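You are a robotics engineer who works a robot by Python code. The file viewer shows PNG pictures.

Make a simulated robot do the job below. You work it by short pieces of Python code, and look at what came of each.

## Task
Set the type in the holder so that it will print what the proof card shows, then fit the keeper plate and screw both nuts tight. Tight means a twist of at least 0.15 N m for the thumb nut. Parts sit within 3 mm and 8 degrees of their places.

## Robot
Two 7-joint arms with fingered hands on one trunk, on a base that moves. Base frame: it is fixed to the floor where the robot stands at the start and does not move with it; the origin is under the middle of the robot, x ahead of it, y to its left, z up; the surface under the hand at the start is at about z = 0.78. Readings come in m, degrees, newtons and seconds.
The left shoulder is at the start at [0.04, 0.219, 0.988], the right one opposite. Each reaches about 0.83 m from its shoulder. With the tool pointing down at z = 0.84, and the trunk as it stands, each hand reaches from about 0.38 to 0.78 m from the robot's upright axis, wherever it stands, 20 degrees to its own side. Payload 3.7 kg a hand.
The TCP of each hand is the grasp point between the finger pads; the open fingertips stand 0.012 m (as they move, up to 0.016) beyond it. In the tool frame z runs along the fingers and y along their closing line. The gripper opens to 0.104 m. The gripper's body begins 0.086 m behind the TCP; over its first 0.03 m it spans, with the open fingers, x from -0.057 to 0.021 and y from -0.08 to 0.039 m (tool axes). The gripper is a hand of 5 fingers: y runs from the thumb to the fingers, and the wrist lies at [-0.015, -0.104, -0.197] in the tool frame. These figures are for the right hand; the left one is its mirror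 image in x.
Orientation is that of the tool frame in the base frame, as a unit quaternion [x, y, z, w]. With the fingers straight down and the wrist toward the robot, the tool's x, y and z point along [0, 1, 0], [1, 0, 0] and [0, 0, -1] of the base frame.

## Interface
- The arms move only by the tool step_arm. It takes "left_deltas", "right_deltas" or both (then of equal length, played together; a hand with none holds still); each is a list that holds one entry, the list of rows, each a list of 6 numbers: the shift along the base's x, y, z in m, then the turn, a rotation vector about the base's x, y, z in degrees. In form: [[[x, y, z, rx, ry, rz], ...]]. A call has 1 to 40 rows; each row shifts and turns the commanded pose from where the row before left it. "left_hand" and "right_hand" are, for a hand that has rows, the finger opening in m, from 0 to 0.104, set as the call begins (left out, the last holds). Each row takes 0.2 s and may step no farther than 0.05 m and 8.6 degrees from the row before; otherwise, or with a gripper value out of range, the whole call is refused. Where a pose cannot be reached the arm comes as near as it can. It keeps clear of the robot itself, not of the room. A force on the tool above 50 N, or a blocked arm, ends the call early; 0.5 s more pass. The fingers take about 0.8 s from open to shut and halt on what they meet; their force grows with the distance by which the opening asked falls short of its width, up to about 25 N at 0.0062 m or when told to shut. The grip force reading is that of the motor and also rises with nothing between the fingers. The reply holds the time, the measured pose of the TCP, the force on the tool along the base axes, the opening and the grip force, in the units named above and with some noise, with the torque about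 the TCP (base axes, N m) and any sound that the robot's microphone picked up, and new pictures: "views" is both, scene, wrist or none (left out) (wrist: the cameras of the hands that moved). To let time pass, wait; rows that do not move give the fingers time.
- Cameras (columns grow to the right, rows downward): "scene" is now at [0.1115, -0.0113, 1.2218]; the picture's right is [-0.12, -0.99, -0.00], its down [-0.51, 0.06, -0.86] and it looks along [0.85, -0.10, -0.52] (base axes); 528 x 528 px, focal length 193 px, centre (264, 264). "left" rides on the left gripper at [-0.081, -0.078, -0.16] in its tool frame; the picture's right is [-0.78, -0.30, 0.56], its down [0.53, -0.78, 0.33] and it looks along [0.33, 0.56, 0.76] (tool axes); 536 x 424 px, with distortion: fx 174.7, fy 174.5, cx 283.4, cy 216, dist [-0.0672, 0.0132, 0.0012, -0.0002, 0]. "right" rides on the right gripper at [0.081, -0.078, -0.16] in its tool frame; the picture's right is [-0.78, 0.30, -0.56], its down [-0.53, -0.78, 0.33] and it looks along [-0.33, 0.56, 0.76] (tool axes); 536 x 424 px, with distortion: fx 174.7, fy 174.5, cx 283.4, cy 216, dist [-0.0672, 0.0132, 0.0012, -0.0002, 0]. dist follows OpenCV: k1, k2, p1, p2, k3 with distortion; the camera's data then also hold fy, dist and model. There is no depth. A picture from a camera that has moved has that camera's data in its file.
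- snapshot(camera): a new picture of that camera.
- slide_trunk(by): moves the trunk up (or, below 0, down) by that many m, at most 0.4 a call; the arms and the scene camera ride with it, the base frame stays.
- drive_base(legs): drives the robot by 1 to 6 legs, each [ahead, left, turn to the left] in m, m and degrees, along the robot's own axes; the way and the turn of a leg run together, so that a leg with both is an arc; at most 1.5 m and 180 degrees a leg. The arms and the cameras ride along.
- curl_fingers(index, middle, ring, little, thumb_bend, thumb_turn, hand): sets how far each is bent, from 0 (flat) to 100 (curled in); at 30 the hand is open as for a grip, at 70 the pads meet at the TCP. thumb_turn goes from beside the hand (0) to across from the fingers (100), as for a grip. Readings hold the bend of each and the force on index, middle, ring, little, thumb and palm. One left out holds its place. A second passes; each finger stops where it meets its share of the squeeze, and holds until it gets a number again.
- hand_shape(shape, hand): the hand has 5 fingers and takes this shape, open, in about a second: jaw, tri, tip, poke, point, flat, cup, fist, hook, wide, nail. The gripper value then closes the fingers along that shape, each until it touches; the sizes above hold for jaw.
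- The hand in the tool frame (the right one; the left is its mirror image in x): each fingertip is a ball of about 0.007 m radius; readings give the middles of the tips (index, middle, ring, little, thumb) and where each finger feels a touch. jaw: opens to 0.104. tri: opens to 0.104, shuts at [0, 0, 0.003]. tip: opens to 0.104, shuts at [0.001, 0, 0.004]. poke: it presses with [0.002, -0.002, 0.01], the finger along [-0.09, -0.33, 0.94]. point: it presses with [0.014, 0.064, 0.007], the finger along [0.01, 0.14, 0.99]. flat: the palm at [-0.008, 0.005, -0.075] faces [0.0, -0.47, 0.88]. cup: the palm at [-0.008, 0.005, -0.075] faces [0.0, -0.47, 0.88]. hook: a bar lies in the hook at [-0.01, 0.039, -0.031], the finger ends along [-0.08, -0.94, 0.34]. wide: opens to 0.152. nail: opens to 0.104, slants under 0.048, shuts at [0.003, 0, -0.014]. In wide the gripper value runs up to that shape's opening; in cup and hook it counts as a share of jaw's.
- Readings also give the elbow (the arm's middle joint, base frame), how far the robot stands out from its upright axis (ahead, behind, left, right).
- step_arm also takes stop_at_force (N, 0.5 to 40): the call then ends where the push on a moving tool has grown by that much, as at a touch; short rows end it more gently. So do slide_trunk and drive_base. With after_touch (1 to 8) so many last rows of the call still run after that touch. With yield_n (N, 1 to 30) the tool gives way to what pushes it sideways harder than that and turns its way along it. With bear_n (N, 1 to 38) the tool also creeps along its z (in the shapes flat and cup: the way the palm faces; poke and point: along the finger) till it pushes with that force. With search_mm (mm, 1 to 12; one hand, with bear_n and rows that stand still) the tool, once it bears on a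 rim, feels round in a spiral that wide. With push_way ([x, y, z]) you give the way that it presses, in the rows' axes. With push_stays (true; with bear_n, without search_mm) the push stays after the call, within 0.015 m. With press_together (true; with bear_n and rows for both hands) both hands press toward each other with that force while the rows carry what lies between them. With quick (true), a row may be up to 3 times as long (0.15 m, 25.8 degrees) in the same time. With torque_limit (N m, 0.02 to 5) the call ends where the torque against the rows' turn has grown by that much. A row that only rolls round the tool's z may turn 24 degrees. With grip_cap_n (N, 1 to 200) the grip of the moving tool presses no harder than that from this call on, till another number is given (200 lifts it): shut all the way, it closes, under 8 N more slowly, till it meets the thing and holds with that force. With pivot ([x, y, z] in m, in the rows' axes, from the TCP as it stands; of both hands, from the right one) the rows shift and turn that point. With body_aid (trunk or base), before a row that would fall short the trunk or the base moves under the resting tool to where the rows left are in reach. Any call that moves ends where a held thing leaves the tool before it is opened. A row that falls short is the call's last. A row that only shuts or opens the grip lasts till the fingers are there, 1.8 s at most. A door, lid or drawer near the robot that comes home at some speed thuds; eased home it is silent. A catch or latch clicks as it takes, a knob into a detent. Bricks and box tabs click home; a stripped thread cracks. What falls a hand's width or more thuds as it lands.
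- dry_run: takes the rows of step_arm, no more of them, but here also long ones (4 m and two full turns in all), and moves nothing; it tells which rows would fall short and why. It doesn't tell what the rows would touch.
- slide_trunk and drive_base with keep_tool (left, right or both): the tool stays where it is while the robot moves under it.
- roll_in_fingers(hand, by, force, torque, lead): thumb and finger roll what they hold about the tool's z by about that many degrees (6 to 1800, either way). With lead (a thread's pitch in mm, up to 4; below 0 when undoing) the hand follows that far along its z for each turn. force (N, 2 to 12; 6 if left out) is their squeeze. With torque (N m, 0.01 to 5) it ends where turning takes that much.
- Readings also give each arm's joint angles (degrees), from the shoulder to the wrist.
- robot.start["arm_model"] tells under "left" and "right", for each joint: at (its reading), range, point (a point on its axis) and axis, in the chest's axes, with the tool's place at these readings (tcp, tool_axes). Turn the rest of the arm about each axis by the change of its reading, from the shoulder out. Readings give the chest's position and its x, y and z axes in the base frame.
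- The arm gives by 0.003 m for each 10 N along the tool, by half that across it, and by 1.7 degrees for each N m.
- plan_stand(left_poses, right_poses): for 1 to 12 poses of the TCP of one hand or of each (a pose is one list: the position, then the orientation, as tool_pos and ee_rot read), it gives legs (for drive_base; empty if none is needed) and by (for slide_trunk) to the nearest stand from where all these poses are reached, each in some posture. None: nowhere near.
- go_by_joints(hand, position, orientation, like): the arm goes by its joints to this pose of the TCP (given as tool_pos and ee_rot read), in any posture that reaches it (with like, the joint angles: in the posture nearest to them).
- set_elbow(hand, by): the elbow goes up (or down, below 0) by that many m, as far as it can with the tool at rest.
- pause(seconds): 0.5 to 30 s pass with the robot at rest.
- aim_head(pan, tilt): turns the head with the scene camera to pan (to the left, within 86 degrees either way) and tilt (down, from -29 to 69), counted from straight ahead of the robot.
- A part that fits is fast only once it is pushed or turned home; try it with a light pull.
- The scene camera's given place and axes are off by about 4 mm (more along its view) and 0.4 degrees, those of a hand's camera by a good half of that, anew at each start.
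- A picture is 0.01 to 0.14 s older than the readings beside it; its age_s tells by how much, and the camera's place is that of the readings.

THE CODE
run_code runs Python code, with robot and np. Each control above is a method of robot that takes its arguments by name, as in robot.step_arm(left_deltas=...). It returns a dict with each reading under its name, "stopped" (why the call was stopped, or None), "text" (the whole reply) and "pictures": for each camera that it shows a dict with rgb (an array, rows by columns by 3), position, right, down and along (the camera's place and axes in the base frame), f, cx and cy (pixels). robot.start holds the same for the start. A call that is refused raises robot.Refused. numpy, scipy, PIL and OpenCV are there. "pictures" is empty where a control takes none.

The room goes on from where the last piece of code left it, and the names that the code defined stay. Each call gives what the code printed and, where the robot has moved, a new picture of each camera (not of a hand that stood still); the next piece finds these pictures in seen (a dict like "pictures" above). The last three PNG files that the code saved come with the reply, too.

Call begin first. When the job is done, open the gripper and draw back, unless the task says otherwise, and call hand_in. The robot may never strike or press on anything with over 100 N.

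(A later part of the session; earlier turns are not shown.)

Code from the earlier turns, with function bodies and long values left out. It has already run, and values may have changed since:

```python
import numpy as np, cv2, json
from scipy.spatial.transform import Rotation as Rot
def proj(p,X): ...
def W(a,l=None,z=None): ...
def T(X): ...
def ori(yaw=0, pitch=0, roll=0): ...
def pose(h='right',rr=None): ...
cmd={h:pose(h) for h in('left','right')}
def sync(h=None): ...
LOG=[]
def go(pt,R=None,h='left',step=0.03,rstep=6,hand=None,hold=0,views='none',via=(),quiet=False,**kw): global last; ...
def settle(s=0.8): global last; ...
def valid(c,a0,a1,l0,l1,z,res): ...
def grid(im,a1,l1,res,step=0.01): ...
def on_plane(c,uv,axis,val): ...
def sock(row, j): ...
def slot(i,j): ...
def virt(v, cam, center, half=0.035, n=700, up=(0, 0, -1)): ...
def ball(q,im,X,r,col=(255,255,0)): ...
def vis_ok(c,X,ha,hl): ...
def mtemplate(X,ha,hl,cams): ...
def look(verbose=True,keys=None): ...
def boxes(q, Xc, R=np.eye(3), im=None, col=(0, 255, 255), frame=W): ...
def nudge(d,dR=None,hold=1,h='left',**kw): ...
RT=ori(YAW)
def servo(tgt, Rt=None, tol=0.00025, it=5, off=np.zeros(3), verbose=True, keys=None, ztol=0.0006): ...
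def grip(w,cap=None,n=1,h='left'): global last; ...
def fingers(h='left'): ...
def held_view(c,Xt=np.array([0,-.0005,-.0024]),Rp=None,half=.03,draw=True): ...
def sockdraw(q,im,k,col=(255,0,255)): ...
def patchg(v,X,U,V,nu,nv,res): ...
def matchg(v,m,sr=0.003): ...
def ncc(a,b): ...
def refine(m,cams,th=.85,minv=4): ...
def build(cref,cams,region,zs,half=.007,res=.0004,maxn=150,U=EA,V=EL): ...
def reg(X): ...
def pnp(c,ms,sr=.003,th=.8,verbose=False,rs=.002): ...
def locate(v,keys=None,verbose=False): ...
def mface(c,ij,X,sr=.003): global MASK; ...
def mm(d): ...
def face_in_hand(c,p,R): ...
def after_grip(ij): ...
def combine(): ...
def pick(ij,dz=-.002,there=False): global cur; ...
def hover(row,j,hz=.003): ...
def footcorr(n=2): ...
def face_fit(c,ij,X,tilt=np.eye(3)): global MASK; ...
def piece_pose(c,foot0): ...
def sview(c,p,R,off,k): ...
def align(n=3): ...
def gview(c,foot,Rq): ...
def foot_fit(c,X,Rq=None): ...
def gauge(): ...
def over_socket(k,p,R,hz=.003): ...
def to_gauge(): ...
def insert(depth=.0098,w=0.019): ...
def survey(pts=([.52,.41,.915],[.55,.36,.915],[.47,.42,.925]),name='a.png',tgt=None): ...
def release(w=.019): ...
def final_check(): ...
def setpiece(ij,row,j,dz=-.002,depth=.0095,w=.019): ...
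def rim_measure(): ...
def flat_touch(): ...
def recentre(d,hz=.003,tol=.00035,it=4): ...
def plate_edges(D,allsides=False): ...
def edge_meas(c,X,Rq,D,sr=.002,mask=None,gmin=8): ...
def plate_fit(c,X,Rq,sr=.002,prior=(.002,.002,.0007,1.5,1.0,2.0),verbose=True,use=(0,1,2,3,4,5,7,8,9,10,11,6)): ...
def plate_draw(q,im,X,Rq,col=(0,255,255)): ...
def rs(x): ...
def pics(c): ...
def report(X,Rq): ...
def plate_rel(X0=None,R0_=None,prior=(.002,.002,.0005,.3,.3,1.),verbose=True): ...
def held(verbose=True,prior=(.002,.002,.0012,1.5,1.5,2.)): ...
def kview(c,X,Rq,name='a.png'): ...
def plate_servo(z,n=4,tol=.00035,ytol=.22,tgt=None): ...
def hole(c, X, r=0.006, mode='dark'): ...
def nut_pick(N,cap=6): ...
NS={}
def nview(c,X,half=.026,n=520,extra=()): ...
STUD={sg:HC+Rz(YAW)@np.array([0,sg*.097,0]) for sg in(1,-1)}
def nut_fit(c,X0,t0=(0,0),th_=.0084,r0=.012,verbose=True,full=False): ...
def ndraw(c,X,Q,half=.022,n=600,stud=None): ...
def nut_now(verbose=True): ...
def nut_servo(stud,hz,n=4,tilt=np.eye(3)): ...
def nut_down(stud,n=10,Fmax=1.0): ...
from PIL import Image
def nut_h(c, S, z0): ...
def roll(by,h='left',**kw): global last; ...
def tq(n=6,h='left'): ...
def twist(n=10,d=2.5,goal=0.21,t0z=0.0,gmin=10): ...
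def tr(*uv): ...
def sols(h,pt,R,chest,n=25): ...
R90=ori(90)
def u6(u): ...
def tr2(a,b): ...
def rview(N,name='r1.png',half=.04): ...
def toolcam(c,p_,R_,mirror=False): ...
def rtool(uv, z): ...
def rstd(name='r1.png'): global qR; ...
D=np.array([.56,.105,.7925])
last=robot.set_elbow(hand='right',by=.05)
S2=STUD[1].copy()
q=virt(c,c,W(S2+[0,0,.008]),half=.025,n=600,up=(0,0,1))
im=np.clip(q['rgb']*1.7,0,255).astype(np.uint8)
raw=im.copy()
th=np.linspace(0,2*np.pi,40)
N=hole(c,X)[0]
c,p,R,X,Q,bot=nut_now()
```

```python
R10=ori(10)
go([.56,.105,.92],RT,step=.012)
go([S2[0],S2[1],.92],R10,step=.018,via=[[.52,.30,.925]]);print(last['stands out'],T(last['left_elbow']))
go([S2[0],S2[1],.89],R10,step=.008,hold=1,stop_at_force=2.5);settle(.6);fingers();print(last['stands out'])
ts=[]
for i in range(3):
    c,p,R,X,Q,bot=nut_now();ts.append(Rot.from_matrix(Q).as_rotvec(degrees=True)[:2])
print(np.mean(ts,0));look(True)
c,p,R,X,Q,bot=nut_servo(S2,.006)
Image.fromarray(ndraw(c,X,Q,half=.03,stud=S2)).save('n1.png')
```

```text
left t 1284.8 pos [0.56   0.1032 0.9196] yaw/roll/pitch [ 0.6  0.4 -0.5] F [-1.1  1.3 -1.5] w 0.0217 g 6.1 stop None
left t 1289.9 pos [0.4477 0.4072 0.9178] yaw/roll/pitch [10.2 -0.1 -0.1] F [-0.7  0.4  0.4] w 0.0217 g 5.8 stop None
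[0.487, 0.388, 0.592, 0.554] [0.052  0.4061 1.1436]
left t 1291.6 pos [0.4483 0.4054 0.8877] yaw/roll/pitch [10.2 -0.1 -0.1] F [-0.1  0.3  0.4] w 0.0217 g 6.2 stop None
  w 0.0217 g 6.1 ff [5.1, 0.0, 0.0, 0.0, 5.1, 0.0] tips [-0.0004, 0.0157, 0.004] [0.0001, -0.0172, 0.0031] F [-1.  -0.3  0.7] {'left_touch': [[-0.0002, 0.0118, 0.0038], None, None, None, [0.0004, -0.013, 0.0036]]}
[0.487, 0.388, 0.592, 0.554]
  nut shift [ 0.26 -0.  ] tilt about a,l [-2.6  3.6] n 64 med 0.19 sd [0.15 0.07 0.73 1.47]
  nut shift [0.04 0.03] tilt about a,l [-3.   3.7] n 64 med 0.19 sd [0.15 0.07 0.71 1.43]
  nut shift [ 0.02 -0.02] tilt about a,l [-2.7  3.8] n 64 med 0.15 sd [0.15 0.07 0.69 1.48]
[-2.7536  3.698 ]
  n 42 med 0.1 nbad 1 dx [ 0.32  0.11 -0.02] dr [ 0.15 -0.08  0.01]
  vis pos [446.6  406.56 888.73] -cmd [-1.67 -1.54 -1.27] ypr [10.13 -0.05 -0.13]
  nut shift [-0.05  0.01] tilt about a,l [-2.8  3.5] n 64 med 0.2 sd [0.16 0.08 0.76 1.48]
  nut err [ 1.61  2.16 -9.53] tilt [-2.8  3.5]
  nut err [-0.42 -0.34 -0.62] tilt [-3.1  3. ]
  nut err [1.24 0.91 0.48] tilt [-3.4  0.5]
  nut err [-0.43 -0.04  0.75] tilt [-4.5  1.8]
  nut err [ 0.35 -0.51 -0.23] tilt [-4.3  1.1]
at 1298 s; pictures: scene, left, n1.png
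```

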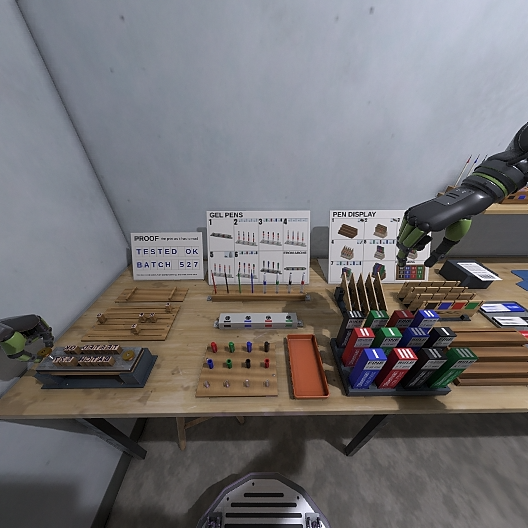

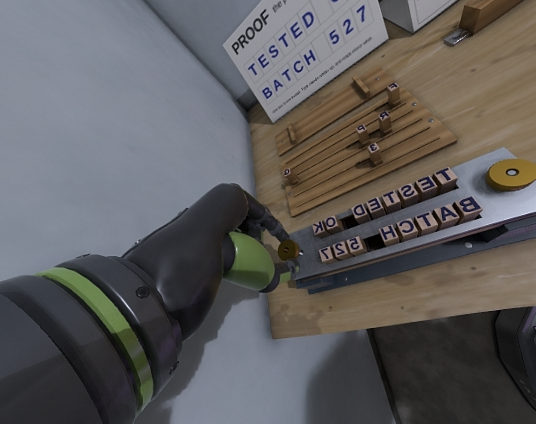

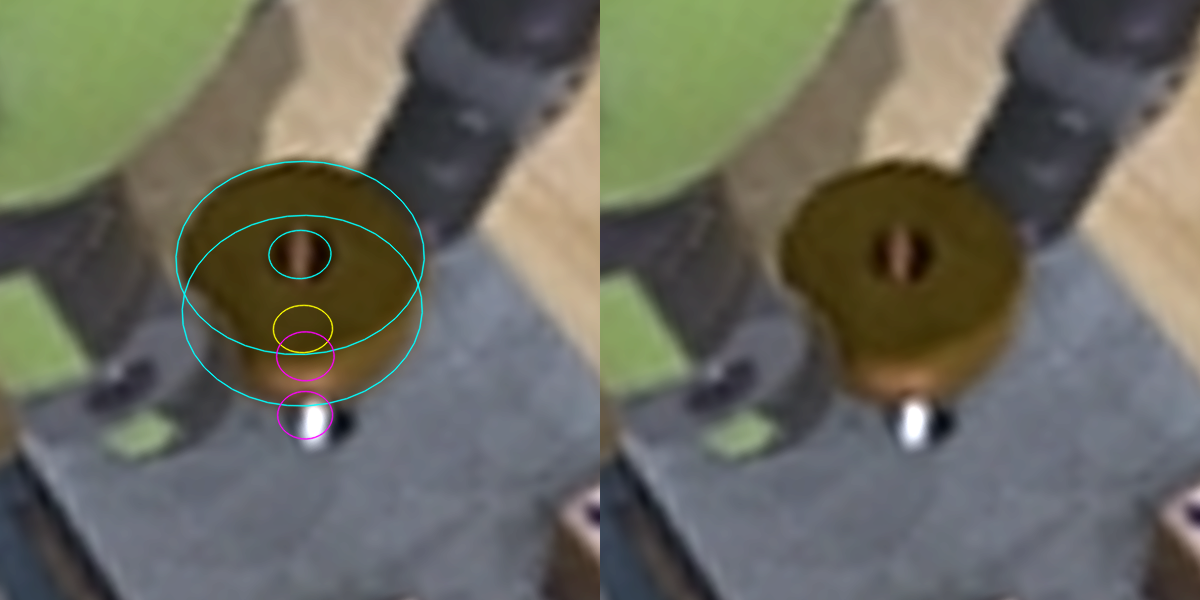

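```python
S2=STUD[1]+[.0002,-.0001,0]
nudge([0,0,0],Rot.from_rotvec(W(np.array([1.2,-2.5,0]))-W(np.zeros(3)),degrees=True).as_matrix());settle(.6)
c,p,R,X,Q,bot=nut_servo(S2,.0025,n=6)
Image.fromarray(ndraw(c,X,Q,half=.03,stud=S2)).save('n1.png');fingers()
```

```text
nut shift [0.17 0.  ] tilt about a,l [-2.9  0.1] n 65 med 0.18 sd [0.14 0.07 0.67 1.54]
  nut err [-0.14 -0.79 -4.21] tilt [-2.9  0.1]
  nut err [ 0.74  1.17 -0.25] tilt [-2.2 -1.6]
  nut err [-1.03 -1.12  0.05] tilt [-3.1 -1.2]
  nut err [0.09 0.57 0.25] tilt [-3.3 -1.6]
  nut err [ 0.82  0.07 -0.65] tilt [-3.  -1.8]
  nut err [-0.52  0.14  0.49] tilt [-3.2 -2.9]
  nut err [-0.1  -0.34 -0.46] tilt [-3.2 -0.1]
  w 0.0183 g 6.1 ff [5.2, 0.0, 0.1, 0.0, 5.3, 0.0] tips [0.0, 0.0156, 0.0041] [0.0002, -0.0194, 0.0034] F [-0.4 -0.  -0.9] {'left_touch': [[0.0002, 0.0109, 0.0048], None, None, None, [0.0002, -0.0134, 0.0026]]}
at 1307 s; pictures: scene, left, n1.png
```

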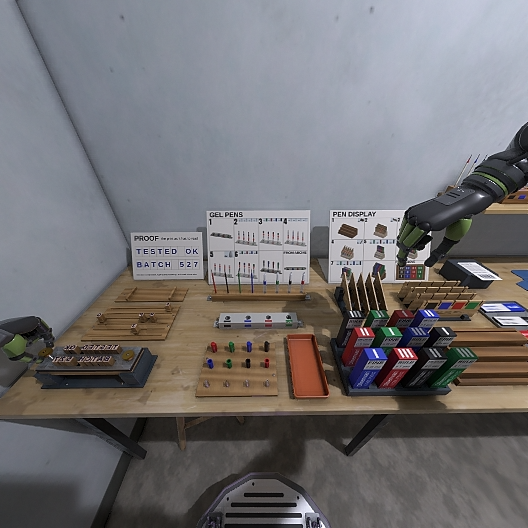

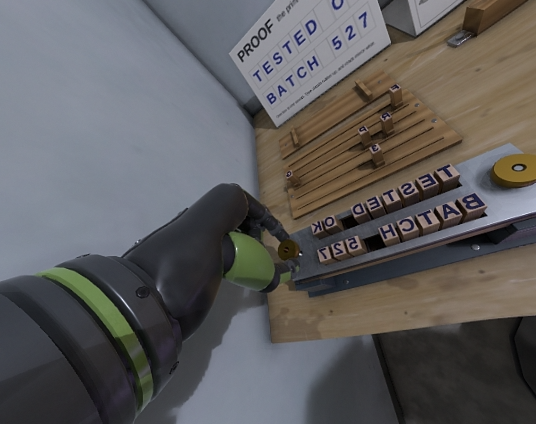

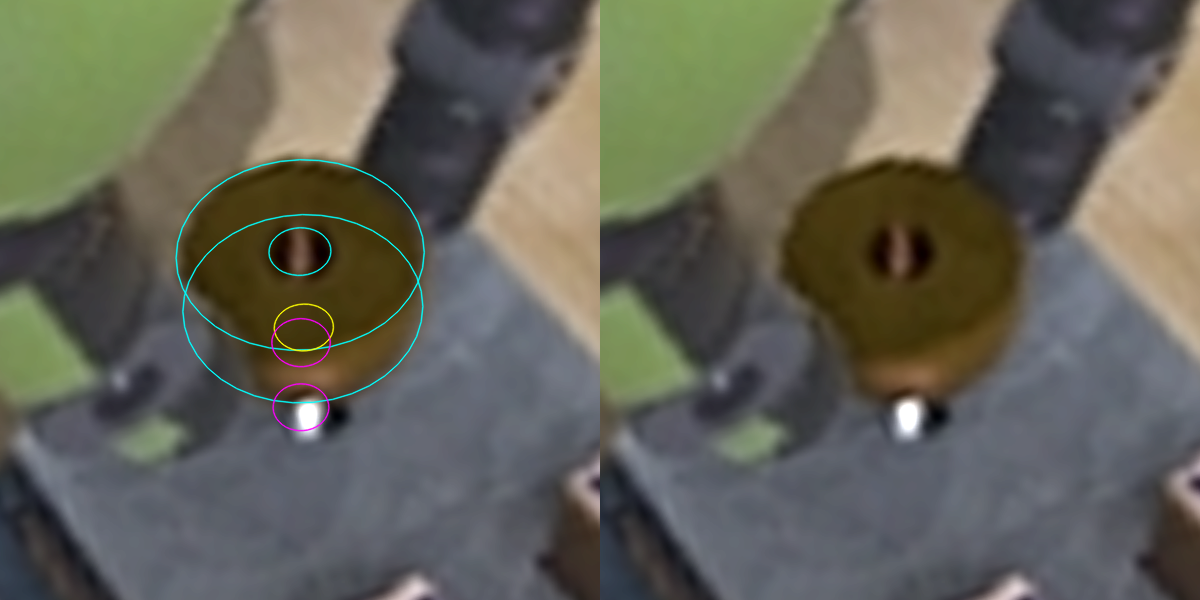

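```python
c,p,R,X,Q,bot=nut_down(S2,n=13,Fmax=.8)
Image.fromarray(ndraw(c,X,Q,half=.03,stud=S2)).save('n1.png');fingers()
```

```text
bottom-stud top [0.44 0.84 1.77] tilt [-3.6 -0.5] F [-0.3 -0.4 -0.2] [5.2, 5.3] None
  bottom-stud top [-0.4   0.39  0.52] tilt [-3.4 -1.4] F [ 0.1  0.3 -0.3] [5.2, 5.3] None
  bottom-stud top [-0.23  0.97 -0.25] tilt [-6.5 -2.1] F [-0.7 -0.2  0.3] [5.1, 5.5] None
  bottom-stud top [-0.06  0.19 -1.43] tilt [-5.  -1.7] F [-0.2  0.   0. ] [5.1, 5.4] None
  bottom-stud top [ 0.12  0.51 -2.36] tilt [-6.  -0.3] F [-0.8 -0.5  0.2] [4.9, 5.6] None
  bottom-stud top [ 0.14 -0.15 -3.34] tilt [-4.  -1.6] F [-0.6  0.  -0.2] [5.0, 5.6] None
  bottom-stud top [-0.71 -0.09 -4.47] tilt [-3.8 -2.1] F [-0.4 -0.2 -0. ] [5.3, 5.2] None
  bottom-stud top [-0.64 -0.01 -5.51] tilt [-5.4 -2.9] F [-0.3 -0.9 -0.5] [5.1, 5.5] None
  bottom-stud top [-0.63 -0.06 -5.46] tilt [-6.  -3.5] F [-0.4 -0.7 -0.1] [5.1, 5.6] None
  bottom-stud top [-0.37 -0.1  -6.7 ] tilt [-4.  -2.5] F [-0.5 -0.2  0.5] [5.1, 5.8] None
  bottom-stud top [-0.1   0.01 -6.92] tilt [-3.5 -0.8] F [-0.8 -0.1  1.3] [5.3, 6.0] None
  w 0.0186 g 5.5 ff [5.3, 0.0, 0.0, 0.1, 6.0, 0.0] tips [0.0, 0.0156, 0.0041] [0.0002, -0.0194, 0.0034] F [-0.5  0.7  1.5] {'left_touch': [[0.0003, 0.011, 0.0045], None, None, None, [-0.0002, -0.0127, 0.003]]}
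at 1318 s; pictures: scene, left, n1.png
```

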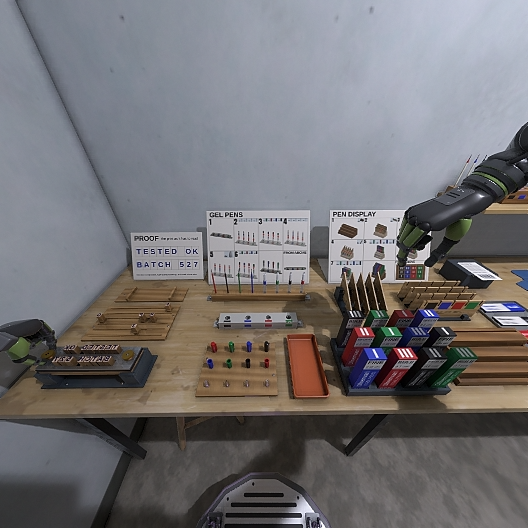

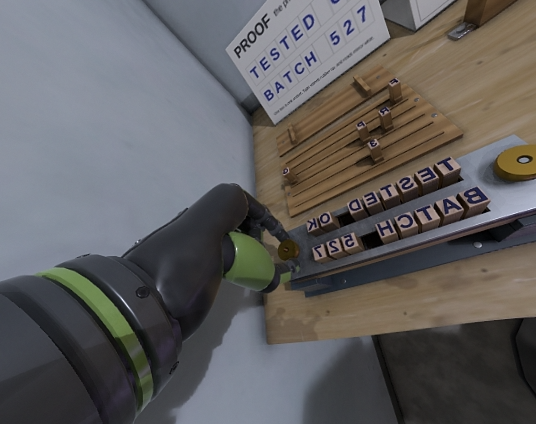

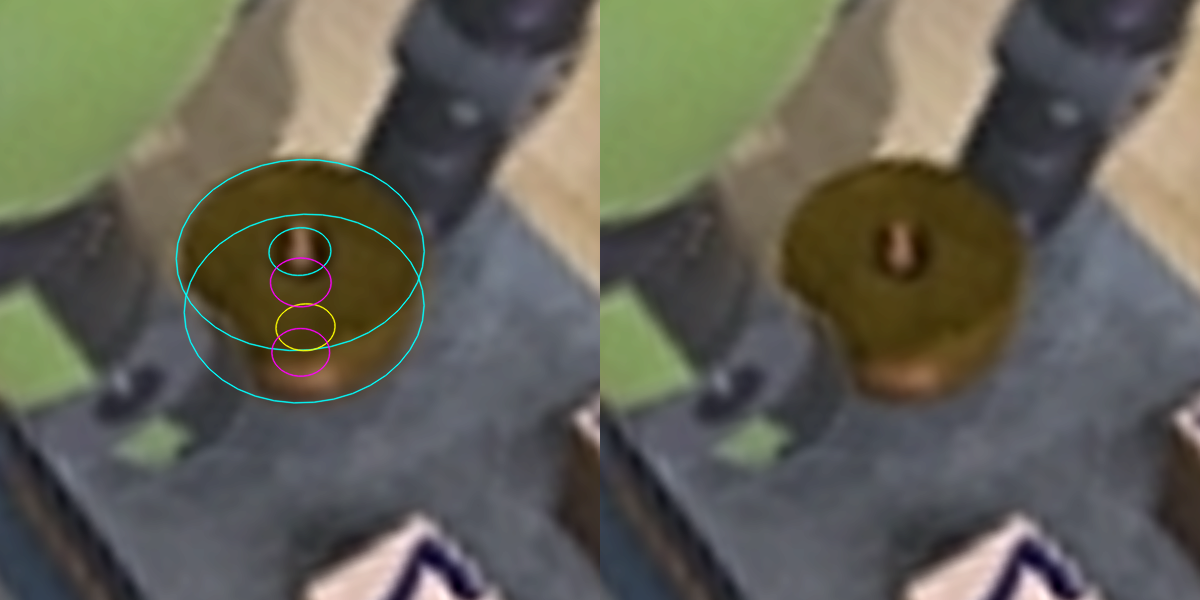

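```python
grip(0.031);fingers();settle(.5)
c,p,R=look(False);X,Q=nut_h(c,S2,.8645)
R15=ori(15)
c,p,R=servo([S2[0],S2[1],0.8645],R15,it=3,tol=.0004)
X,Q=nut_h(c,S2,X[2]);fingers()
nudge([0,0,0],grip_cap_n=200)
roll(120,force=5,torque=0.06,lead=1.1)
c,p,R=look(True);X,Q=nut_h(c,S2,X[2])
if not last['stopped']:
    roll(360,force=5,torque=0.06,lead=1.1)
    c,p,R=look(True);X,Q=nut_h(c,S2,X[2]-.0008)
Image.fromarray(ndraw(c,X,Q,half=.03,stud=S2)).save('n1.png');print(last['stands out'])
```

```text
w 0.0291 g 0.0 ff [0.2, 0.0, 0.0, 0.1, 0.1, 0.0] tips [0.0004, 0.0237, 0.0042] [-0.0001, -0.0227, 0.0033] F [-0.2 -0.5  0. ] {}
  nut top z 864.95 side [-0.08  0.05] tilt [-3.3 -1.2]
  servo 0 err [-0.85 -1.28 -0.78] rot [-1.34  2.53  4.84]
  servo 1 err [ 0.19 -0.25 -0.37] rot [ 0.09 -0.12 -0.07]
  nut top z 865.24 side [-0.07  0.04] tilt [-3.   0.2]
  w 0.0291 g 0.1 ff [0.1, 0.0, 0.0, 0.0, 0.0, 0.1] tips [0.0004, 0.0237, 0.0042] [-0.0001, -0.0227, 0.0033] F [ 1.  -0.1  0.1] {}
  roll {'stopped': None, 't': 1334.7, 'fingers rolled': 118.0, 'strokes': 5} F [ 0.4  0.4 -0.2] tq [-0.01, 0.03, -0.01] w 0.031
  n 34 med 0.1 nbad 2 dx [-0.18  0.21  0.23] dr [-0.01 -0.04 -0.  ]
  vis pos [448.25 408.29 864.27] -cmd [-0.13  0.13  0.87] ypr [15.07 -0.05 -0.14]
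  nut top z 864.83 side [-0.43  0.23] tilt [-2.9 -0.1]
  roll {'stopped': None, 't': 1359.2, 'fingers rolled': 358.0, 'strokes': 11} F [-0.1  0.2  0.5] tq [-0.02, 0.0, -0.02] w 0.0285
  n 37 med 0.11 nbad 1 dx [-0.28  0.36 -0.64] dr [ 0.04 -0.04  0.07]
  vis pos [447.78 408.3  862.93] -cmd [-0.78  0.39  0.53] ypr [15.06 -0.04 -0.13]
  nut top z 864.00 side [-0.23  0.12] tilt [-4.8  0.1]
[0.487, 0.388, 0.594, 0.553]
at 1359 s; pictures: scene, left, n1.png
```

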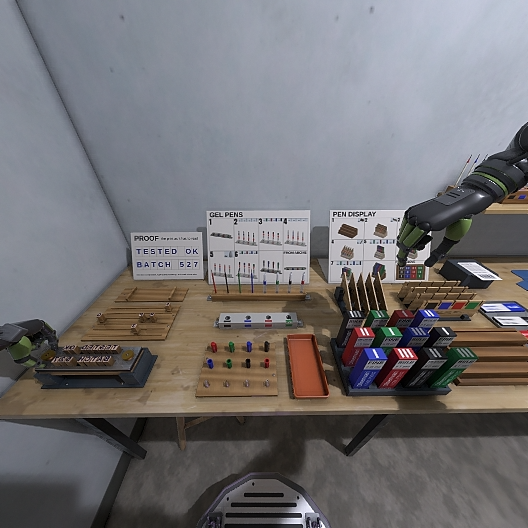

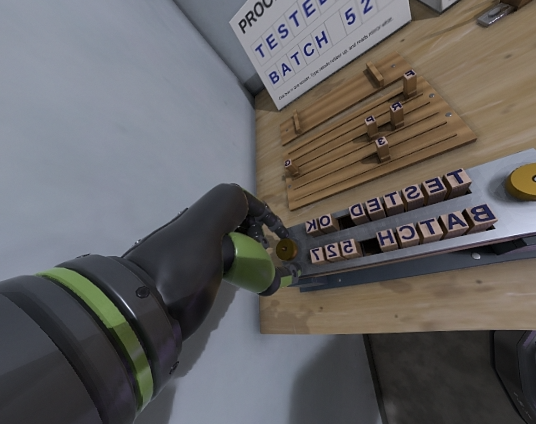

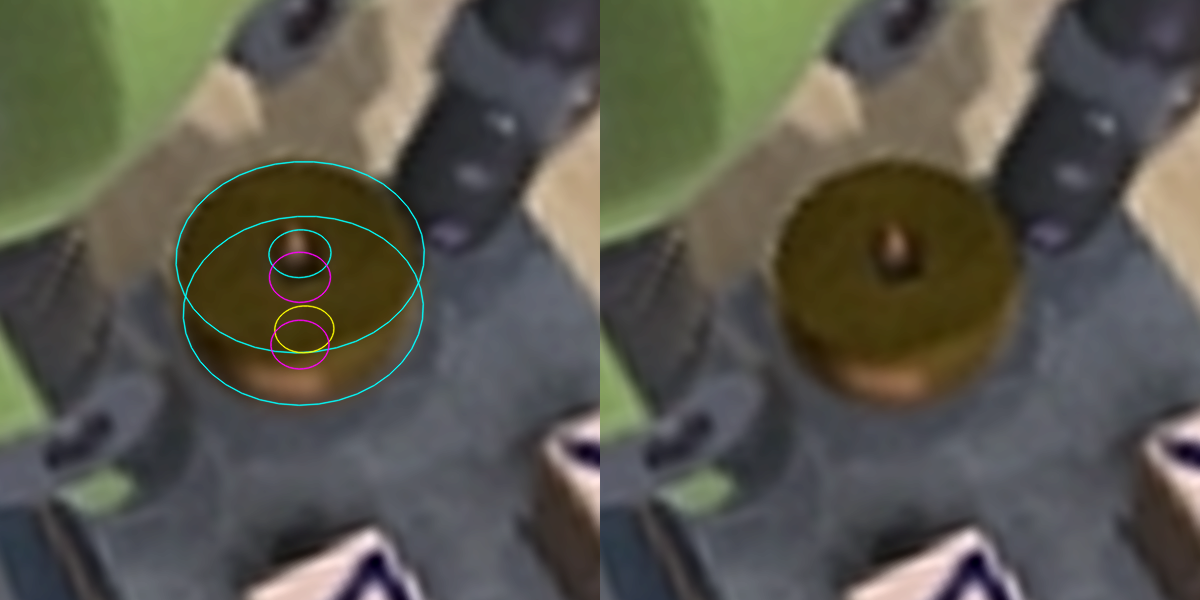

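```python
for k in range(4):
    c,p,R=look(False)
    e=np.array([S2[0]-.0001,S2[1]+.0001,max(.8634,X[2]-.0002)])-p
    if np.abs(e).max()>.0005: nudge(e);settle(.5)
    roll(360,force=5,torque=0.06,lead=1.1)
    r_=last
    c,p,R=look(True);X,Q=nut_h(c,S2,X[2]-.0008);fingers()
    if r_['stopped'] or r_['fingers rolled']<340: break
Image.fromarray(ndraw(c,X,Q,half=.03,stud=S2)).save('n1.png');print(last['stands out'])
```

```text
roll {'stopped': None, 't': 1384.7, 'fingers rolled': 358.0, 'strokes': 11} F [0.  0.  0.4] tq [0.0, 0.0, -0.02] w 0.0326
  n 35 med 0.11 nbad 0 dx [-0.81  0.05  0.41] dr [-0.   -0.07  0.08]
  vis pos [449.04 407.9  863.  ] -cmd [-0.55  0.71 -0.4 ] ypr [15.06 -0.07 -0.17]
  nut top z 862.59 side [ 0.01 -0.  ] tilt [-2.8  0.7]
  w 0.0326 g 0.0 ff [0.0, 0.1, 0.0, 0.0, 0.0, 0.0] tips [-0.0007, 0.0216, 0.0043] [0.0007, -0.023, 0.0029] F [0.  0.  0.4] {}
  roll {'stopped': 'the twist at the wrist rose to the torque asked for', 't': 1400.8, 'fingers rolled': 242.0, 'strokes': 6} F [ 0.1 -0.   0.2] tq [0.01, -0.01, 0.02] w 0.0253
  n 35 med 0.11 nbad 2 dx [-0.33 -0.56  0.02] dr [ 0.1  -0.03  0.03]
  vis pos [448.18 407.92 862.66] -cmd [0.6  0.35 0.16] ypr [15.07 -0.06 -0.14]
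  nut top z 861.47 side [ 0.03 -0.02] tilt [-2.3  0.4]
  w 0.0253 g 0.1 ff [0.0, 0.1, 0.1, 0.0, 0.1, 0.0] tips [-0.0097, 0.0191, 0.0037] [0.0088, -0.0192, 0.0032] F [ 0.1 -0.   0.2] {}
[0.487, 0.388, 0.594, 0.554]
at 1401 s; pictures: scene, left, n1.png
```

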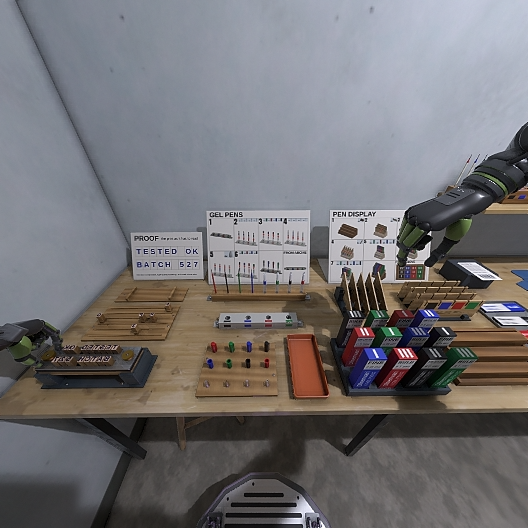

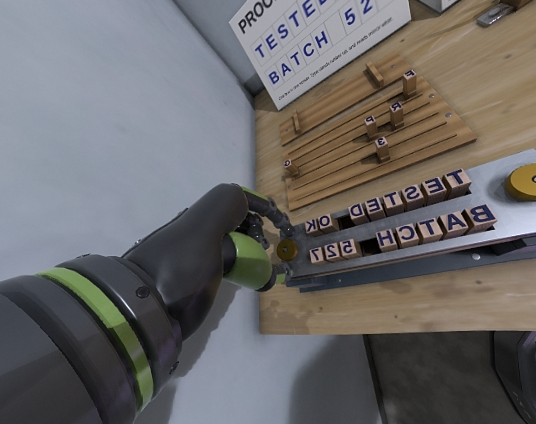

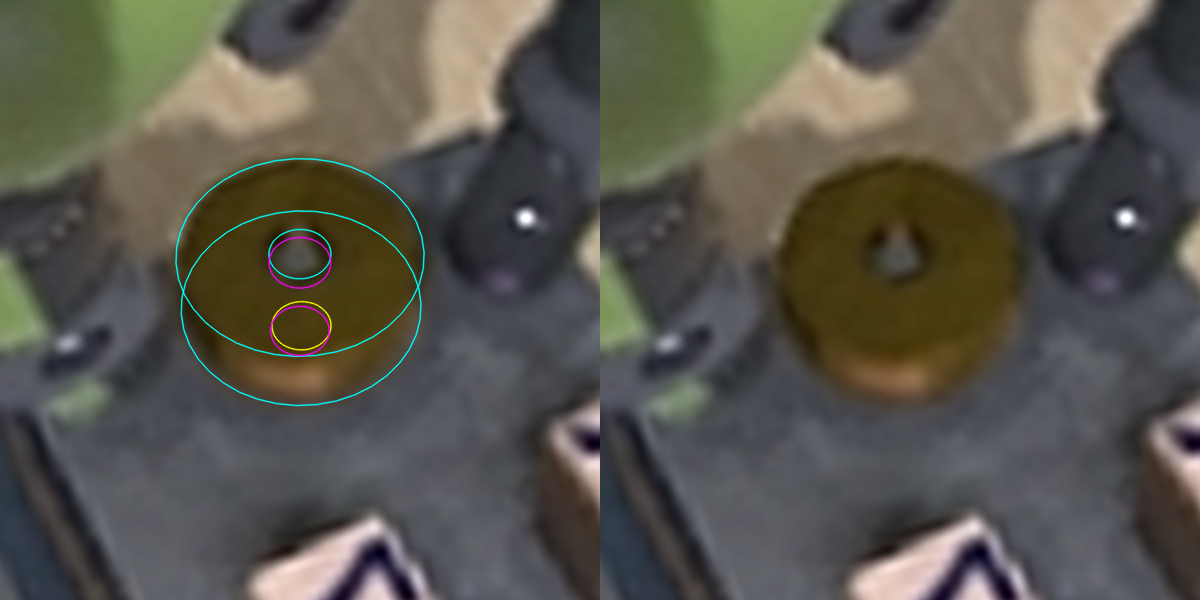

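```python
grip(0.033,n=2);fingers()
nudge([0,0,.04],step=.006,stop_at_force=3);assert not last['stopped']
last=robot.hand_shape(shape='tri',hand='left');grip(.036,n=2)
R28=ori(28)
def tri_on(Sx,Rt,z=.8628):
    tg=np.array([Sx[0],Sx[1],0])-T(Rt[:,1])*.0006*np.array([1,1,0])
    c,p,R=look(False)
    if p[2]>.87:
        go([tg[0],tg[1],max(.885,p[2]-.015)],Rt,hold=1,quiet=True);settle(.5)
        c,p,R=look(False);nudge([0,0,.882-p[2]],step=.005);settle(.5)
        c,p,R=servo([tg[0],tg[1],0.880],Rt,it=2,tol=.0006,ztol=.001,verbose=False)
        nudge([0,0,.865-p[2]],step=.004,stop_at_force=2.5);assert not last['stopped'];settle(.5)
    c,p,R=servo([tg[0],tg[1],z],Rt,it=3,tol=.0004,ztol=.0004);fingers()
    t0,F0=tq(8);print('free',t0.round(3),F0.round(2))
    grip(0.0,cap=12,n=2);settle(.8);fingers();grip(0.0,cap=24,n=2);settle(1.0);fingers()
    t1,F1=tq(4);print('gripped',t1.round(3),T(F1).round(2),last['stands out'],last['left_joint angles'])
    return t0
go([S2[0],S2[1],.90],R28,hold=1)
t0=tri_on(S2,R28)
c,p,R=look(True)
Image.fromarray(ndraw(c,X,Q,half=.04,stud=S2)).save('n1.png')
```

```text
w 0.0316 g 0.0 ff [0.3, 0.0, 0.0, 0.1, 0.0, 0.1] tips [-0.0001, 0.0231, 0.0042] [-0.0004, -0.0246, 0.0035] F [ 0.4  0.5 -0.4] {}
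left t 1407.0 pos [0.4489 0.4079 0.8996] yaw/roll/pitch [27.6  0.3 -0.2] F [ 0.5 -0.4 -0.2] w 0.0362 g 0.1 stop None
  servo 0 err [ 0.47 -0.1  -1.56] rot [-0.04  0.07 -0.34]
  servo 1 err [-0.08  0.6  -0.22] rot [-0.03  0.04  0.15]
  servo 2 err [-0.44  0.21 -0.17] rot [-0.01  0.06  0.16]
  servo 3 err [-0.23 -0.75 -0.27] rot [-0.    0.03  0.16]
  w 0.0362 g 0.1 ff [0.0, 0.0, 0.0, 0.1, 0.0, 0.0] tips [-0.0084, 0.0238, 0.0041] [0.0004, -0.0257, 0.0037] F [ 0.7 -0.2 -0.6] {}
free [ 0.009 -0.01  -0.002] [0.12 0.12 0.07]
  w 0.0182 g 11.8 ff [5.3, 3.8, 0.0, 0.0, 8.6, 0.1] tips [-0.0081, 0.014, 0.0036] [-0.0004, -0.0174, 0.0033] F [1.  0.3 0.2] {'left_touch': [[-0.0066, 0.0103, 0.0041], [0.0064, 0.0114, 0.004], None, None, [0.0001, -0.0123, 0.0031]]}
  w 0.0158 g 24.0 ff [12.2, 9.4, 0.1, 0.0, 21.1, 0.0] tips [-0.0081, 0.013, 0.0046] [0.0012, -0.0168, 0.0021] F [ 0.4 -1.7  0. ] {'left_touch': [[-0.0058, 0.0097, 0.0034], [0.0081, 0.0098, 0.0032], None, None, [0.0015, -0.0124, 0.0017]]}
gripped [-0.022 -0.03  -0.04 ] [ 0.51 -2.29 -0.16] [0.487, 0.388, 0.593, 0.554] [52.7, 107.0, -66.3, 116.8, 62.9, -48.6, 55.0]
  n 31 med 0.13 nbad 2 dx [-0.36 -0.32 -0.11] dr [-0.03 -0.08 -0.04]
  vis pos [448.47 407.74 862.7 ] -cmd [ 0.99 -0.08 -0.3 ] ypr [27.79 -0.03  0.04]
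at 1426 s; pictures: scene, left, n1.png
```

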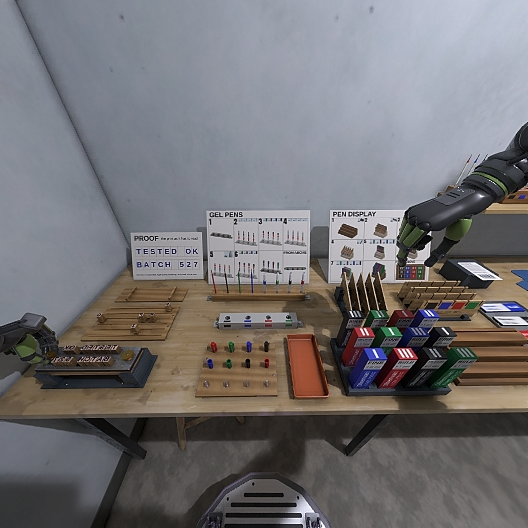

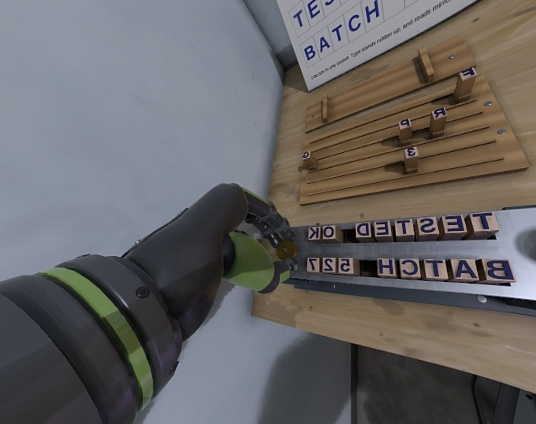

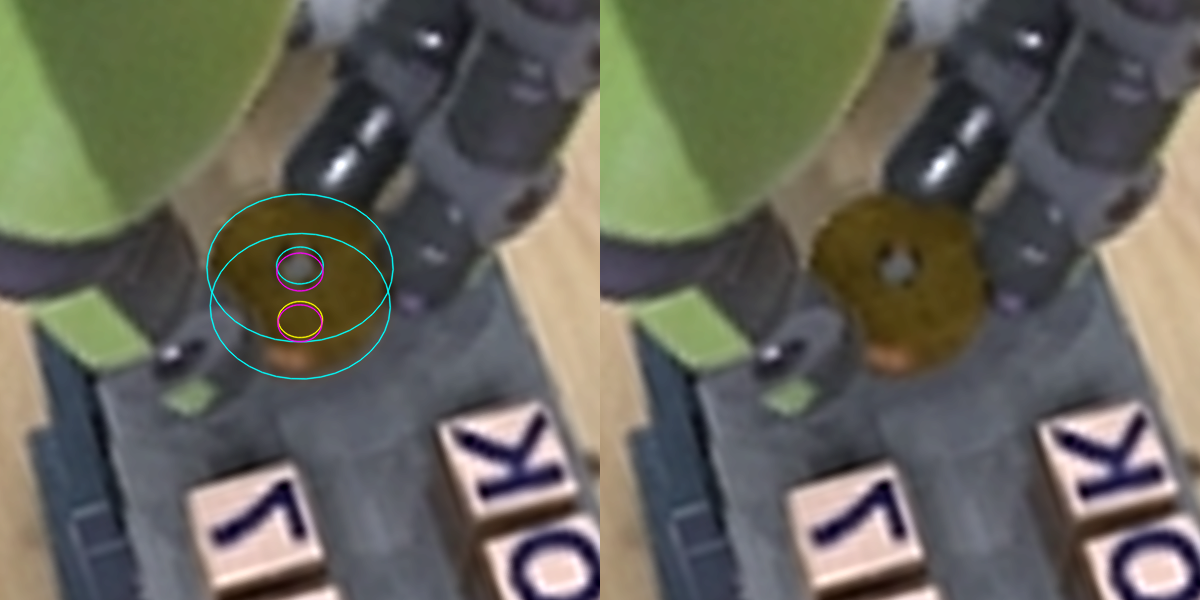

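```python
o=twist(11,2.5,0.23,t0z=0.0);print(last['stands out'])
c,p,R=look(True)
Image.fromarray(ndraw(c,X,Q,half=.04,stud=S2)).save('n1.png')
```

```text
2.5 deg tq 0.073 (0.06) F [1.  0.2 0.1] ff 11.7 12.2 21.2 x [-0.0088, 0.0087, -0.0007] z 0.8635 1.0856 None None None
    5.0 deg tq 0.080 (0.06) F [-0.9 -1.   0.1] ff 11.2 11.0 22.8 x [-0.0088, 0.0087, 0.0007] z 0.8635 1.0856 None None None
    7.5 deg tq 0.093 (0.07) F [ 0.3 -0.2 -0.1] ff 11.9 12.0 22.1 x [-0.0088, 0.0104, 0.0007] z 0.8635 1.0856 None None None
   10.0 deg tq 0.100 (0.07) F [ 1.  -1.2 -0. ] ff 11.9 12.3 22.4 x [-0.0088, 0.0104, 0.0013] z 0.8635 1.0856 None None None
   12.5 deg tq 0.103 (0.06) F [-0.6 -2.  -0.1] ff 11.5 11.8 23.2 x [-0.0088, 0.0104, 0.0013] z 0.8635 1.0856 None None None
   15.0 deg tq 0.100 (0.08) F [ 1.  -1.7 -0.2] ff 12.3 12.2 22.4 x [-0.0088, 0.0104, 0.0013] z 0.8635 1.0856 None None None
   17.5 deg tq 0.110 (0.08) F [ 0.8 -1.2  0. ] ff 12.5 12.8 22.7 x [-0.0108, 0.008, -0.0003] z 0.8626 1.0856 None None None
   20.0 deg tq 0.080 (0.12) F [-0.1  0.7 -0.3] ff 13.0 12.8 22.7 x [-0.01, 0.008, -0.0002] z 0.8626 1.0856 None None None
   22.5 deg tq 0.120 (0.06) F [-0.   1.7  0.7] ff 12.9 13.3 23.0 x [-0.0084, 0.008, -0.0013] z 0.8626 1.0856 None None None
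   25.0 deg tq 0.117 (0.11) F [1.2 0.6 0.4] ff 14.0 13.3 22.6 x [-0.0084, 0.008, -0.0013] z 0.8629 1.0856 None None None
   27.5 deg tq 0.140 (0.13) F [ 0.   1.3 -0.1] ff 13.7 14.1 24.5 x [-0.0084, 0.008, -0.0015] z 0.8628 1.0856 None None None
[0.487, 0.388, 0.595, 0.553]
  n 42 med 0.13 nbad 2 dx [-1.47 -0.32  1.24] dr [-0.09 -0.01  0.09]
  vis pos [448.44 408.77 862.87] -cmd [ 0.97  0.95 -0.14] ypr [ 0.62 -0.03  0.12]
at 1448 s; pictures: scene, left, n1.png
```

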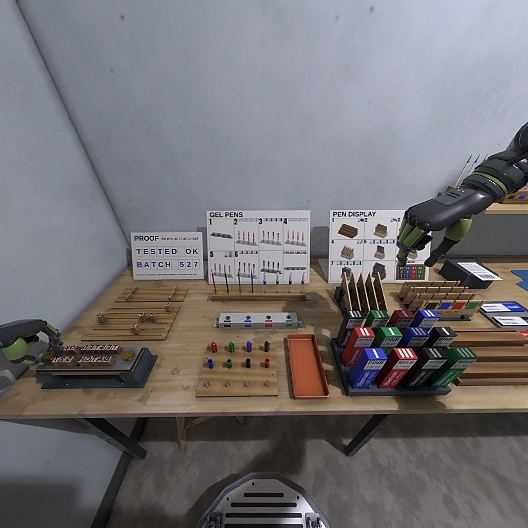

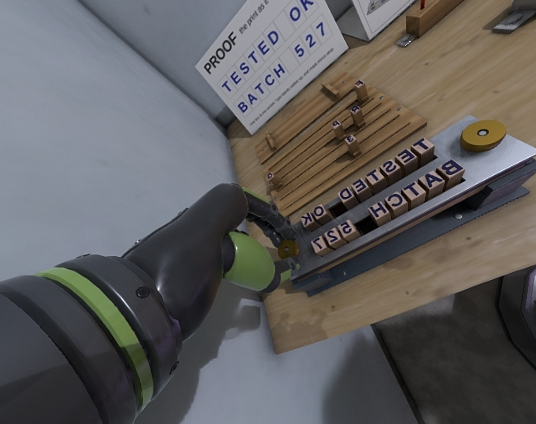

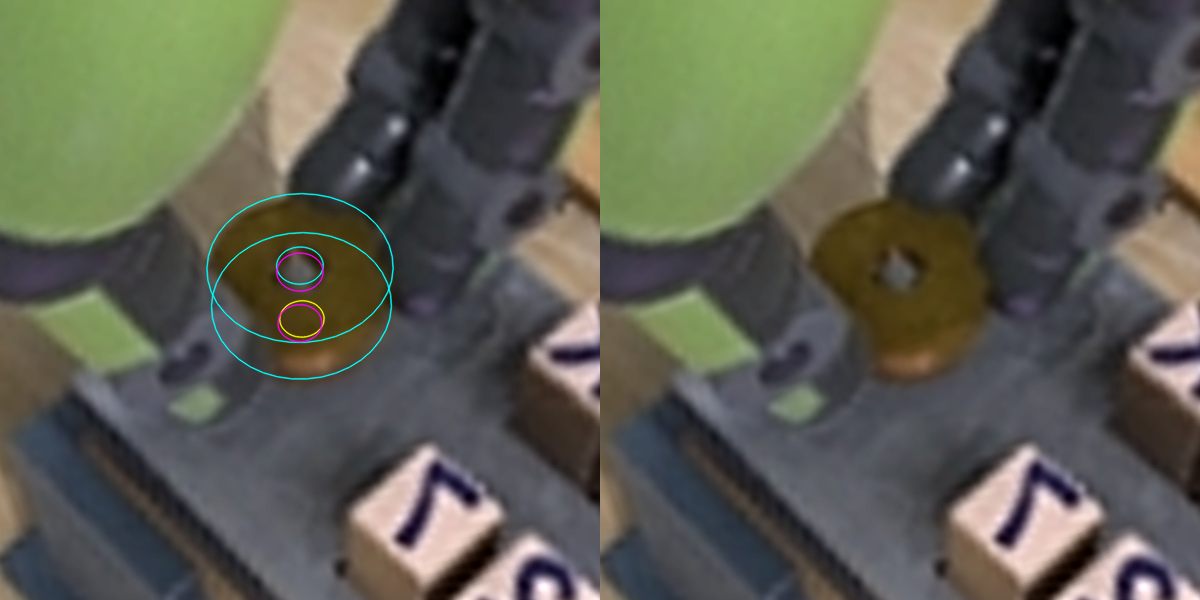

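```python
def restroke(Sx,Rt,n=11,goal=.22):
    grip(0.036,n=3)
    p0=T(cmd['left'][0]);go(p0+[0,0,.001],Rt,rstep=5,quiet=True);settle(.5)
    t0=tri_on(Sx,Rt)
    return twist(n,2.5,goal,t0z=0.0)
o=restroke(S2,R28)
print(last['stands out'])
```

```text
servo 0 err [-0.32 -0.68 -1.23] rot [-0.01  0.14  0.5 ]
  servo 1 err [-0.16  0.13  0.26] rot [ 0.02 -0.41 -0.34]
  w 0.0363 g 0.1 ff [0.1, 0.0, 0.0, 0.0, 0.0, 0.1] tips [-0.0071, 0.0252, 0.0034] [-0.0003, -0.0263, 0.0034] F [-0.7 -0.5 -0.2] {}
free [-0.004 -0.005 -0.009] [-0.05  0.06  0.12]
  w 0.0188 g 12.2 ff [6.5, 5.5, 0.0, 0.1, 10.8, 0.0] tips [-0.0088, 0.0135, 0.0034] [-0.0006, -0.0172, 0.0036] F [ 0.9 -0.3 -0.7] {'left_touch': [[-0.0068, 0.01, 0.0037], [0.0061, 0.0108, 0.0034], None, None, [0.0, -0.0115, 0.0022]]}
  w 0.0152 g 24.0 ff [13.1, 10.9, 0.0, 0.0, 21.1, 0.0] tips [-0.0066, 0.014, 0.0032] [-0.0008, -0.0175, 0.003] F [ 1.4 -0.9 -0.8] {'left_touch': [[-0.006, 0.0105, 0.0036], [0.0069, 0.0109, 0.0024], None, None, [0.0001, -0.0123, 0.0039]]}
gripped [-0.01  -0.032  0.042] [ 0.67 -0.99 -0.1 ] [0.487, 0.386, 0.592, 0.554] [54.3, 106.2, -67.9, 116.8, 62.0, -49.7, 55.7]
    2.5 deg tq 0.063 (0.05) F [ 0.6 -1.9 -0.1] ff 10.3 14.6 21.6 x [-0.0096, 0.0079, -0.0007] z 0.8631 1.0888 None None None
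    5.0 deg tq 0.027 (0.02) F [ 0.  -0.4 -0.1] ff 7.6 9.7 14.2 x [-0.0108, 0.0087, -0.0009] z 0.8628 1.0888 None None None
    7.5 deg tq 0.023 (0.02) F [ 1.  -0.9  0.1] ff 8.5 10.1 14.7 x [-0.0089, 0.0087, -0.0016] z 0.8629 1.0888 None None None
   10.0 deg tq 0.063 (0.09) F [-0.5 -3.1  0. ] ff 9.9 13.1 23.0 x [-0.0078, 0.0096, 0.0] z 0.8614 1.0888 None None None
   12.5 deg tq 0.120 (0.10) F [-1.4 -4.3  0. ] ff 10.0 12.8 24.7 x [-0.0078, 0.0096, 0.0] z 0.8614 1.0895 None None None
   15.0 deg tq 0.133 (0.15) F [-0.8 -4.2 -0.1] ff 8.8 13.6 23.5 x [-0.0078, 0.0096, -0.001] z 0.8615 1.0895 None None None
   17.5 deg tq 0.137 (0.15) F [ 0.6 -4.3 -0.1] ff 9.4 14.3 23.2 x [-0.0078, 0.0101, -0.001] z 0.8627 1.0904 None None None
   20.0 deg tq 0.150 (0.16) F [-0.9 -4.1 -0.2] ff 8.6 14.1 23.7 x [-0.0086, 0.0101, 0.0012] z 0.8626 1.0904 None None None
   22.5 deg tq 0.147 (0.14) F [-1.1 -4.3  0.2] ff 8.7 14.0 23.8 x [-0.0086, 0.0101, 0.001] z 0.8625 1.0904 None None None
   25.0 deg tq 0.163 (0.15) F [-0.4 -4.3  0. ] ff 8.9 14.3 23.9 x [-0.0086, 0.0101, 0.0004] z 0.8625 1.0904 None None None
   27.5 deg tq 0.160 (0.20) F [-0.3 -4.3 -0. ] ff 8.9 15.5 24.2 x [-0.0086, 0.0101, -0.0002] z 0.8624 1.0904 None None None
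[0.487, 0.386, 0.593, 0.555]
at 1486 s; pictures: scene
```

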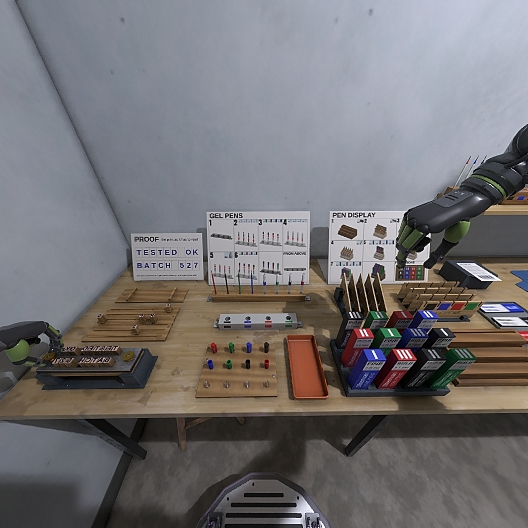

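```python
o=restroke(S2,R28)
t,F=tq(8);print('holding',t.round(3),T(F).round(1),last['stands out'])
```

```text
servo 0 err [ 0.03 -0.04 -1.23] rot [-0.36 -0.14  0.22]
  servo 1 err [ 0.21  0.41 -0.1 ] rot [ 0.17 -0.16  0.2 ]
  servo 2 err [-0.22 -0.01 -0.06] rot [ 0.18 -0.16  0.21]
  w 0.038 g 0.1 ff [0.0, 0.0, 0.1, 0.1, 0.0, 0.1] tips [-0.0084, 0.0254, 0.0035] [0.0002, -0.0268, 0.0032] F [-0.2 -0.3  0.3] {}
free [-0.004 -0.002 -0.004] [-0.01 -0.06 -0.03]
  w 0.017 g 8.5 ff [4.5, 5.0, 0.0, 0.0, 8.2, 0.0] tips [-0.0088, 0.0129, 0.0046] [-0.001, -0.0178, 0.0029] F [ 1.9 -0.4 -0.5] {'left_touch': [[-0.0055, 0.009, 0.004], [0.007, 0.0108, 0.0036], None, None, [0.0, -0.0128, 0.0029]]}
  w 0.0154 g 16.7 ff [7.7, 9.5, 0.0, 0.1, 14.7, 0.0] tips [-0.0087, 0.0128, 0.0037] [-0.0013, -0.0162, 0.0029] F [ 1.3 -1.1 -0.4] {'left_touch': [[-0.005, 0.0089, 0.0041], [0.0067, 0.0112, 0.004], None, None, [0.0001, -0.0132, 0.003]]}
gripped [-0.01  -0.012  0.038] [ 1.09 -1.47 -0.06] [0.487, 0.386, 0.593, 0.555] [51.9, 106.8, -66.3, 116.6, 62.6, -48.1, 55.4]
    2.5 deg tq 0.010 (0.01) F [ 0.4 -1.3 -0.1] ff 11.0 11.8 22.3 x [-0.0072, 0.0107, 0.0003] z 0.861 1.0902 None None None
    5.0 deg tq 0.050 (0.05) F [ 0.7 -3.7  0.2] ff 10.2 13.2 21.9 x [-0.0086, 0.011, -0.0015] z 0.8611 1.0902 None None None
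    7.5 deg tq 0.057 (0.07) F [ 0.5 -3.4 -0.2] ff 11.7 13.5 22.1 x [-0.0086, 0.0111, 0.0] z 0.8611 1.0902 None None None
   10.0 deg tq 0.113 (0.12) F [ 1.1 -1.7  0. ] ff 13.1 15.5 23.0 x [-0.0105, 0.0081, 0.0008] z 0.8621 1.0902 None None None
   12.5 deg tq 0.130 (0.13) F [ 1.4 -0.4  0.1] ff 14.3 16.8 23.5 x [-0.0105, 0.0073, -0.001] z 0.8621 1.0902 None None None
   15.0 deg tq 0.040 (0.11) F [-0.7  0.2  0.1] ff 13.7 14.7 22.6 x [-0.0105, 0.0085, -0.0016] z 0.8621 1.0897 None None None
   17.5 deg tq 0.097 (0.05) F [-0.7 -0.9 -0. ] ff 13.5 15.7 23.0 x [-0.0105, 0.0085, -0.0016] z 0.8621 1.0897 None None None
   20.0 deg tq 0.130 (0.14) F [-1.2 -1.9  0.1] ff 16.6 16.9 25.9 x [-0.0071, 0.0095, -0.0016] z 0.8628 1.0881 None None None
   22.5 deg tq 0.093 (0.15) F [-0.3 -6.4  0.2] ff 9.9 12.8 22.7 x [-0.0084, 0.008, -0.0002] z 0.8634 1.0897 None None None
   25.0 deg tq 0.110 (0.19) F [ 0.  -6.4  0.1] ff 9.6 14.8 23.6 x [-0.0084, 0.0074, -0.0008] z 0.8635 1.0897 None None None
holding [-0.029  0.004  0.06 ] [-0.  -5.9  0. ] [0.486, 0.386, 0.592, 0.555]
at 1528 s; pictures: scene
```

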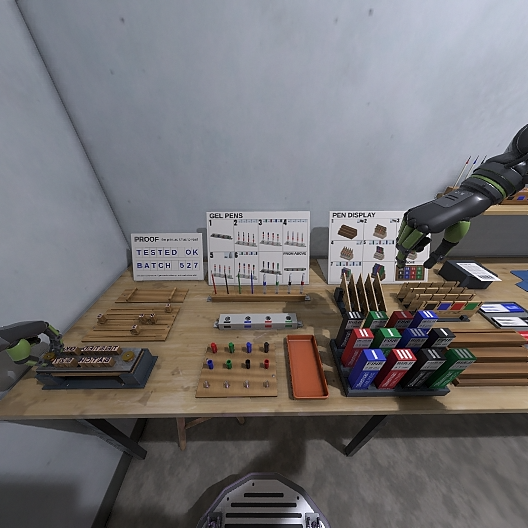

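```python
c,p,R=look(True);fingers();print(last['left_fingertips'],last['left_bend'])
a_=ndraw(c,X,Q,half=.04,stud=S2)[:,600:]
grip(0.036,n=3);settle(.6);fingers();c,p,R=look(True);X,Q=nut_h(c,S2,.861)
Image.fromarray(np.hstack([a_,ndraw(c,X,Q,half=.04,stud=S2)[:,600:]])).save('n1.png')
for t_ in LOG[-3:]: print([ln for ln in t_.split('\n') if not ln.startswith(('left_','right_','chest','stands','trunk','robot','head'))])
```

```text
n 39 med 0.08 nbad 1 dx [-1.75  0.55 -0.45] dr [ 0.13 -0.04 -0.  ]
  vis pos [448.21 405.34 862.69] -cmd [ 0.82 -2.17  0.24] ypr [ 2.98 -0.41  0.08]
  w 0.0124 g 23.4 ff [6.4, 13.9, 0.1, 0.1, 22.5, 0.0] tips [-0.0089, 0.0097, 0.0033] [-0.0017, -0.0167, 0.0028] F [-1.8 -4.5 -0.3] {'left_touch': [[-0.0061, 0.0057, 0.0026], [0.0075, 0.0109, 0.0037], None, None, [0.0004, -0.0123, 0.0033]]}
[[-0.0089, 0.0097, 0.0033], [0.0087, 0.0154, 0.0039], [0.0239, -0.0039, -0.065], [0.0377, -0.0056, -0.0705], [-0.0017, -0.0167, 0.0028]] [69.0, 64.0, 100.0, 100.0, 63.0, 100.0]
  w 0.0357 g 0.1 ff [0.1, 0.0, 0.0, 0.0, 0.0, 0.1] tips [-0.0086, 0.0253, 0.0035] [0.0003, -0.0261, 0.0034] F [ 0.9 -0.2  0.2] {}
  n 41 med 0.08 nbad 1 dx [-1.75  0.46 -0.35] dr [ 0.15 -0.03  0.  ]
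  vis pos [448.68 405.11 862.61] -cmd [ 1.29 -2.4   0.17] ypr [ 2.98 -0.43  0.05]
  nut top z 860.30 side [-0.41  0.34] tilt [5.  3.6]
['t: 1517.9', "left joints allow a turn about the tool's z of: [180.0, -100.0]"]
['t: 1520.1', "left joints allow a turn about the tool's z of: [170.0, -100.0]"]
['t: 1522.4', "left joints allow a turn about the tool's z of: [170.0, -160.0]"]
at 1531 s; pictures: scene, left, n1.png
```

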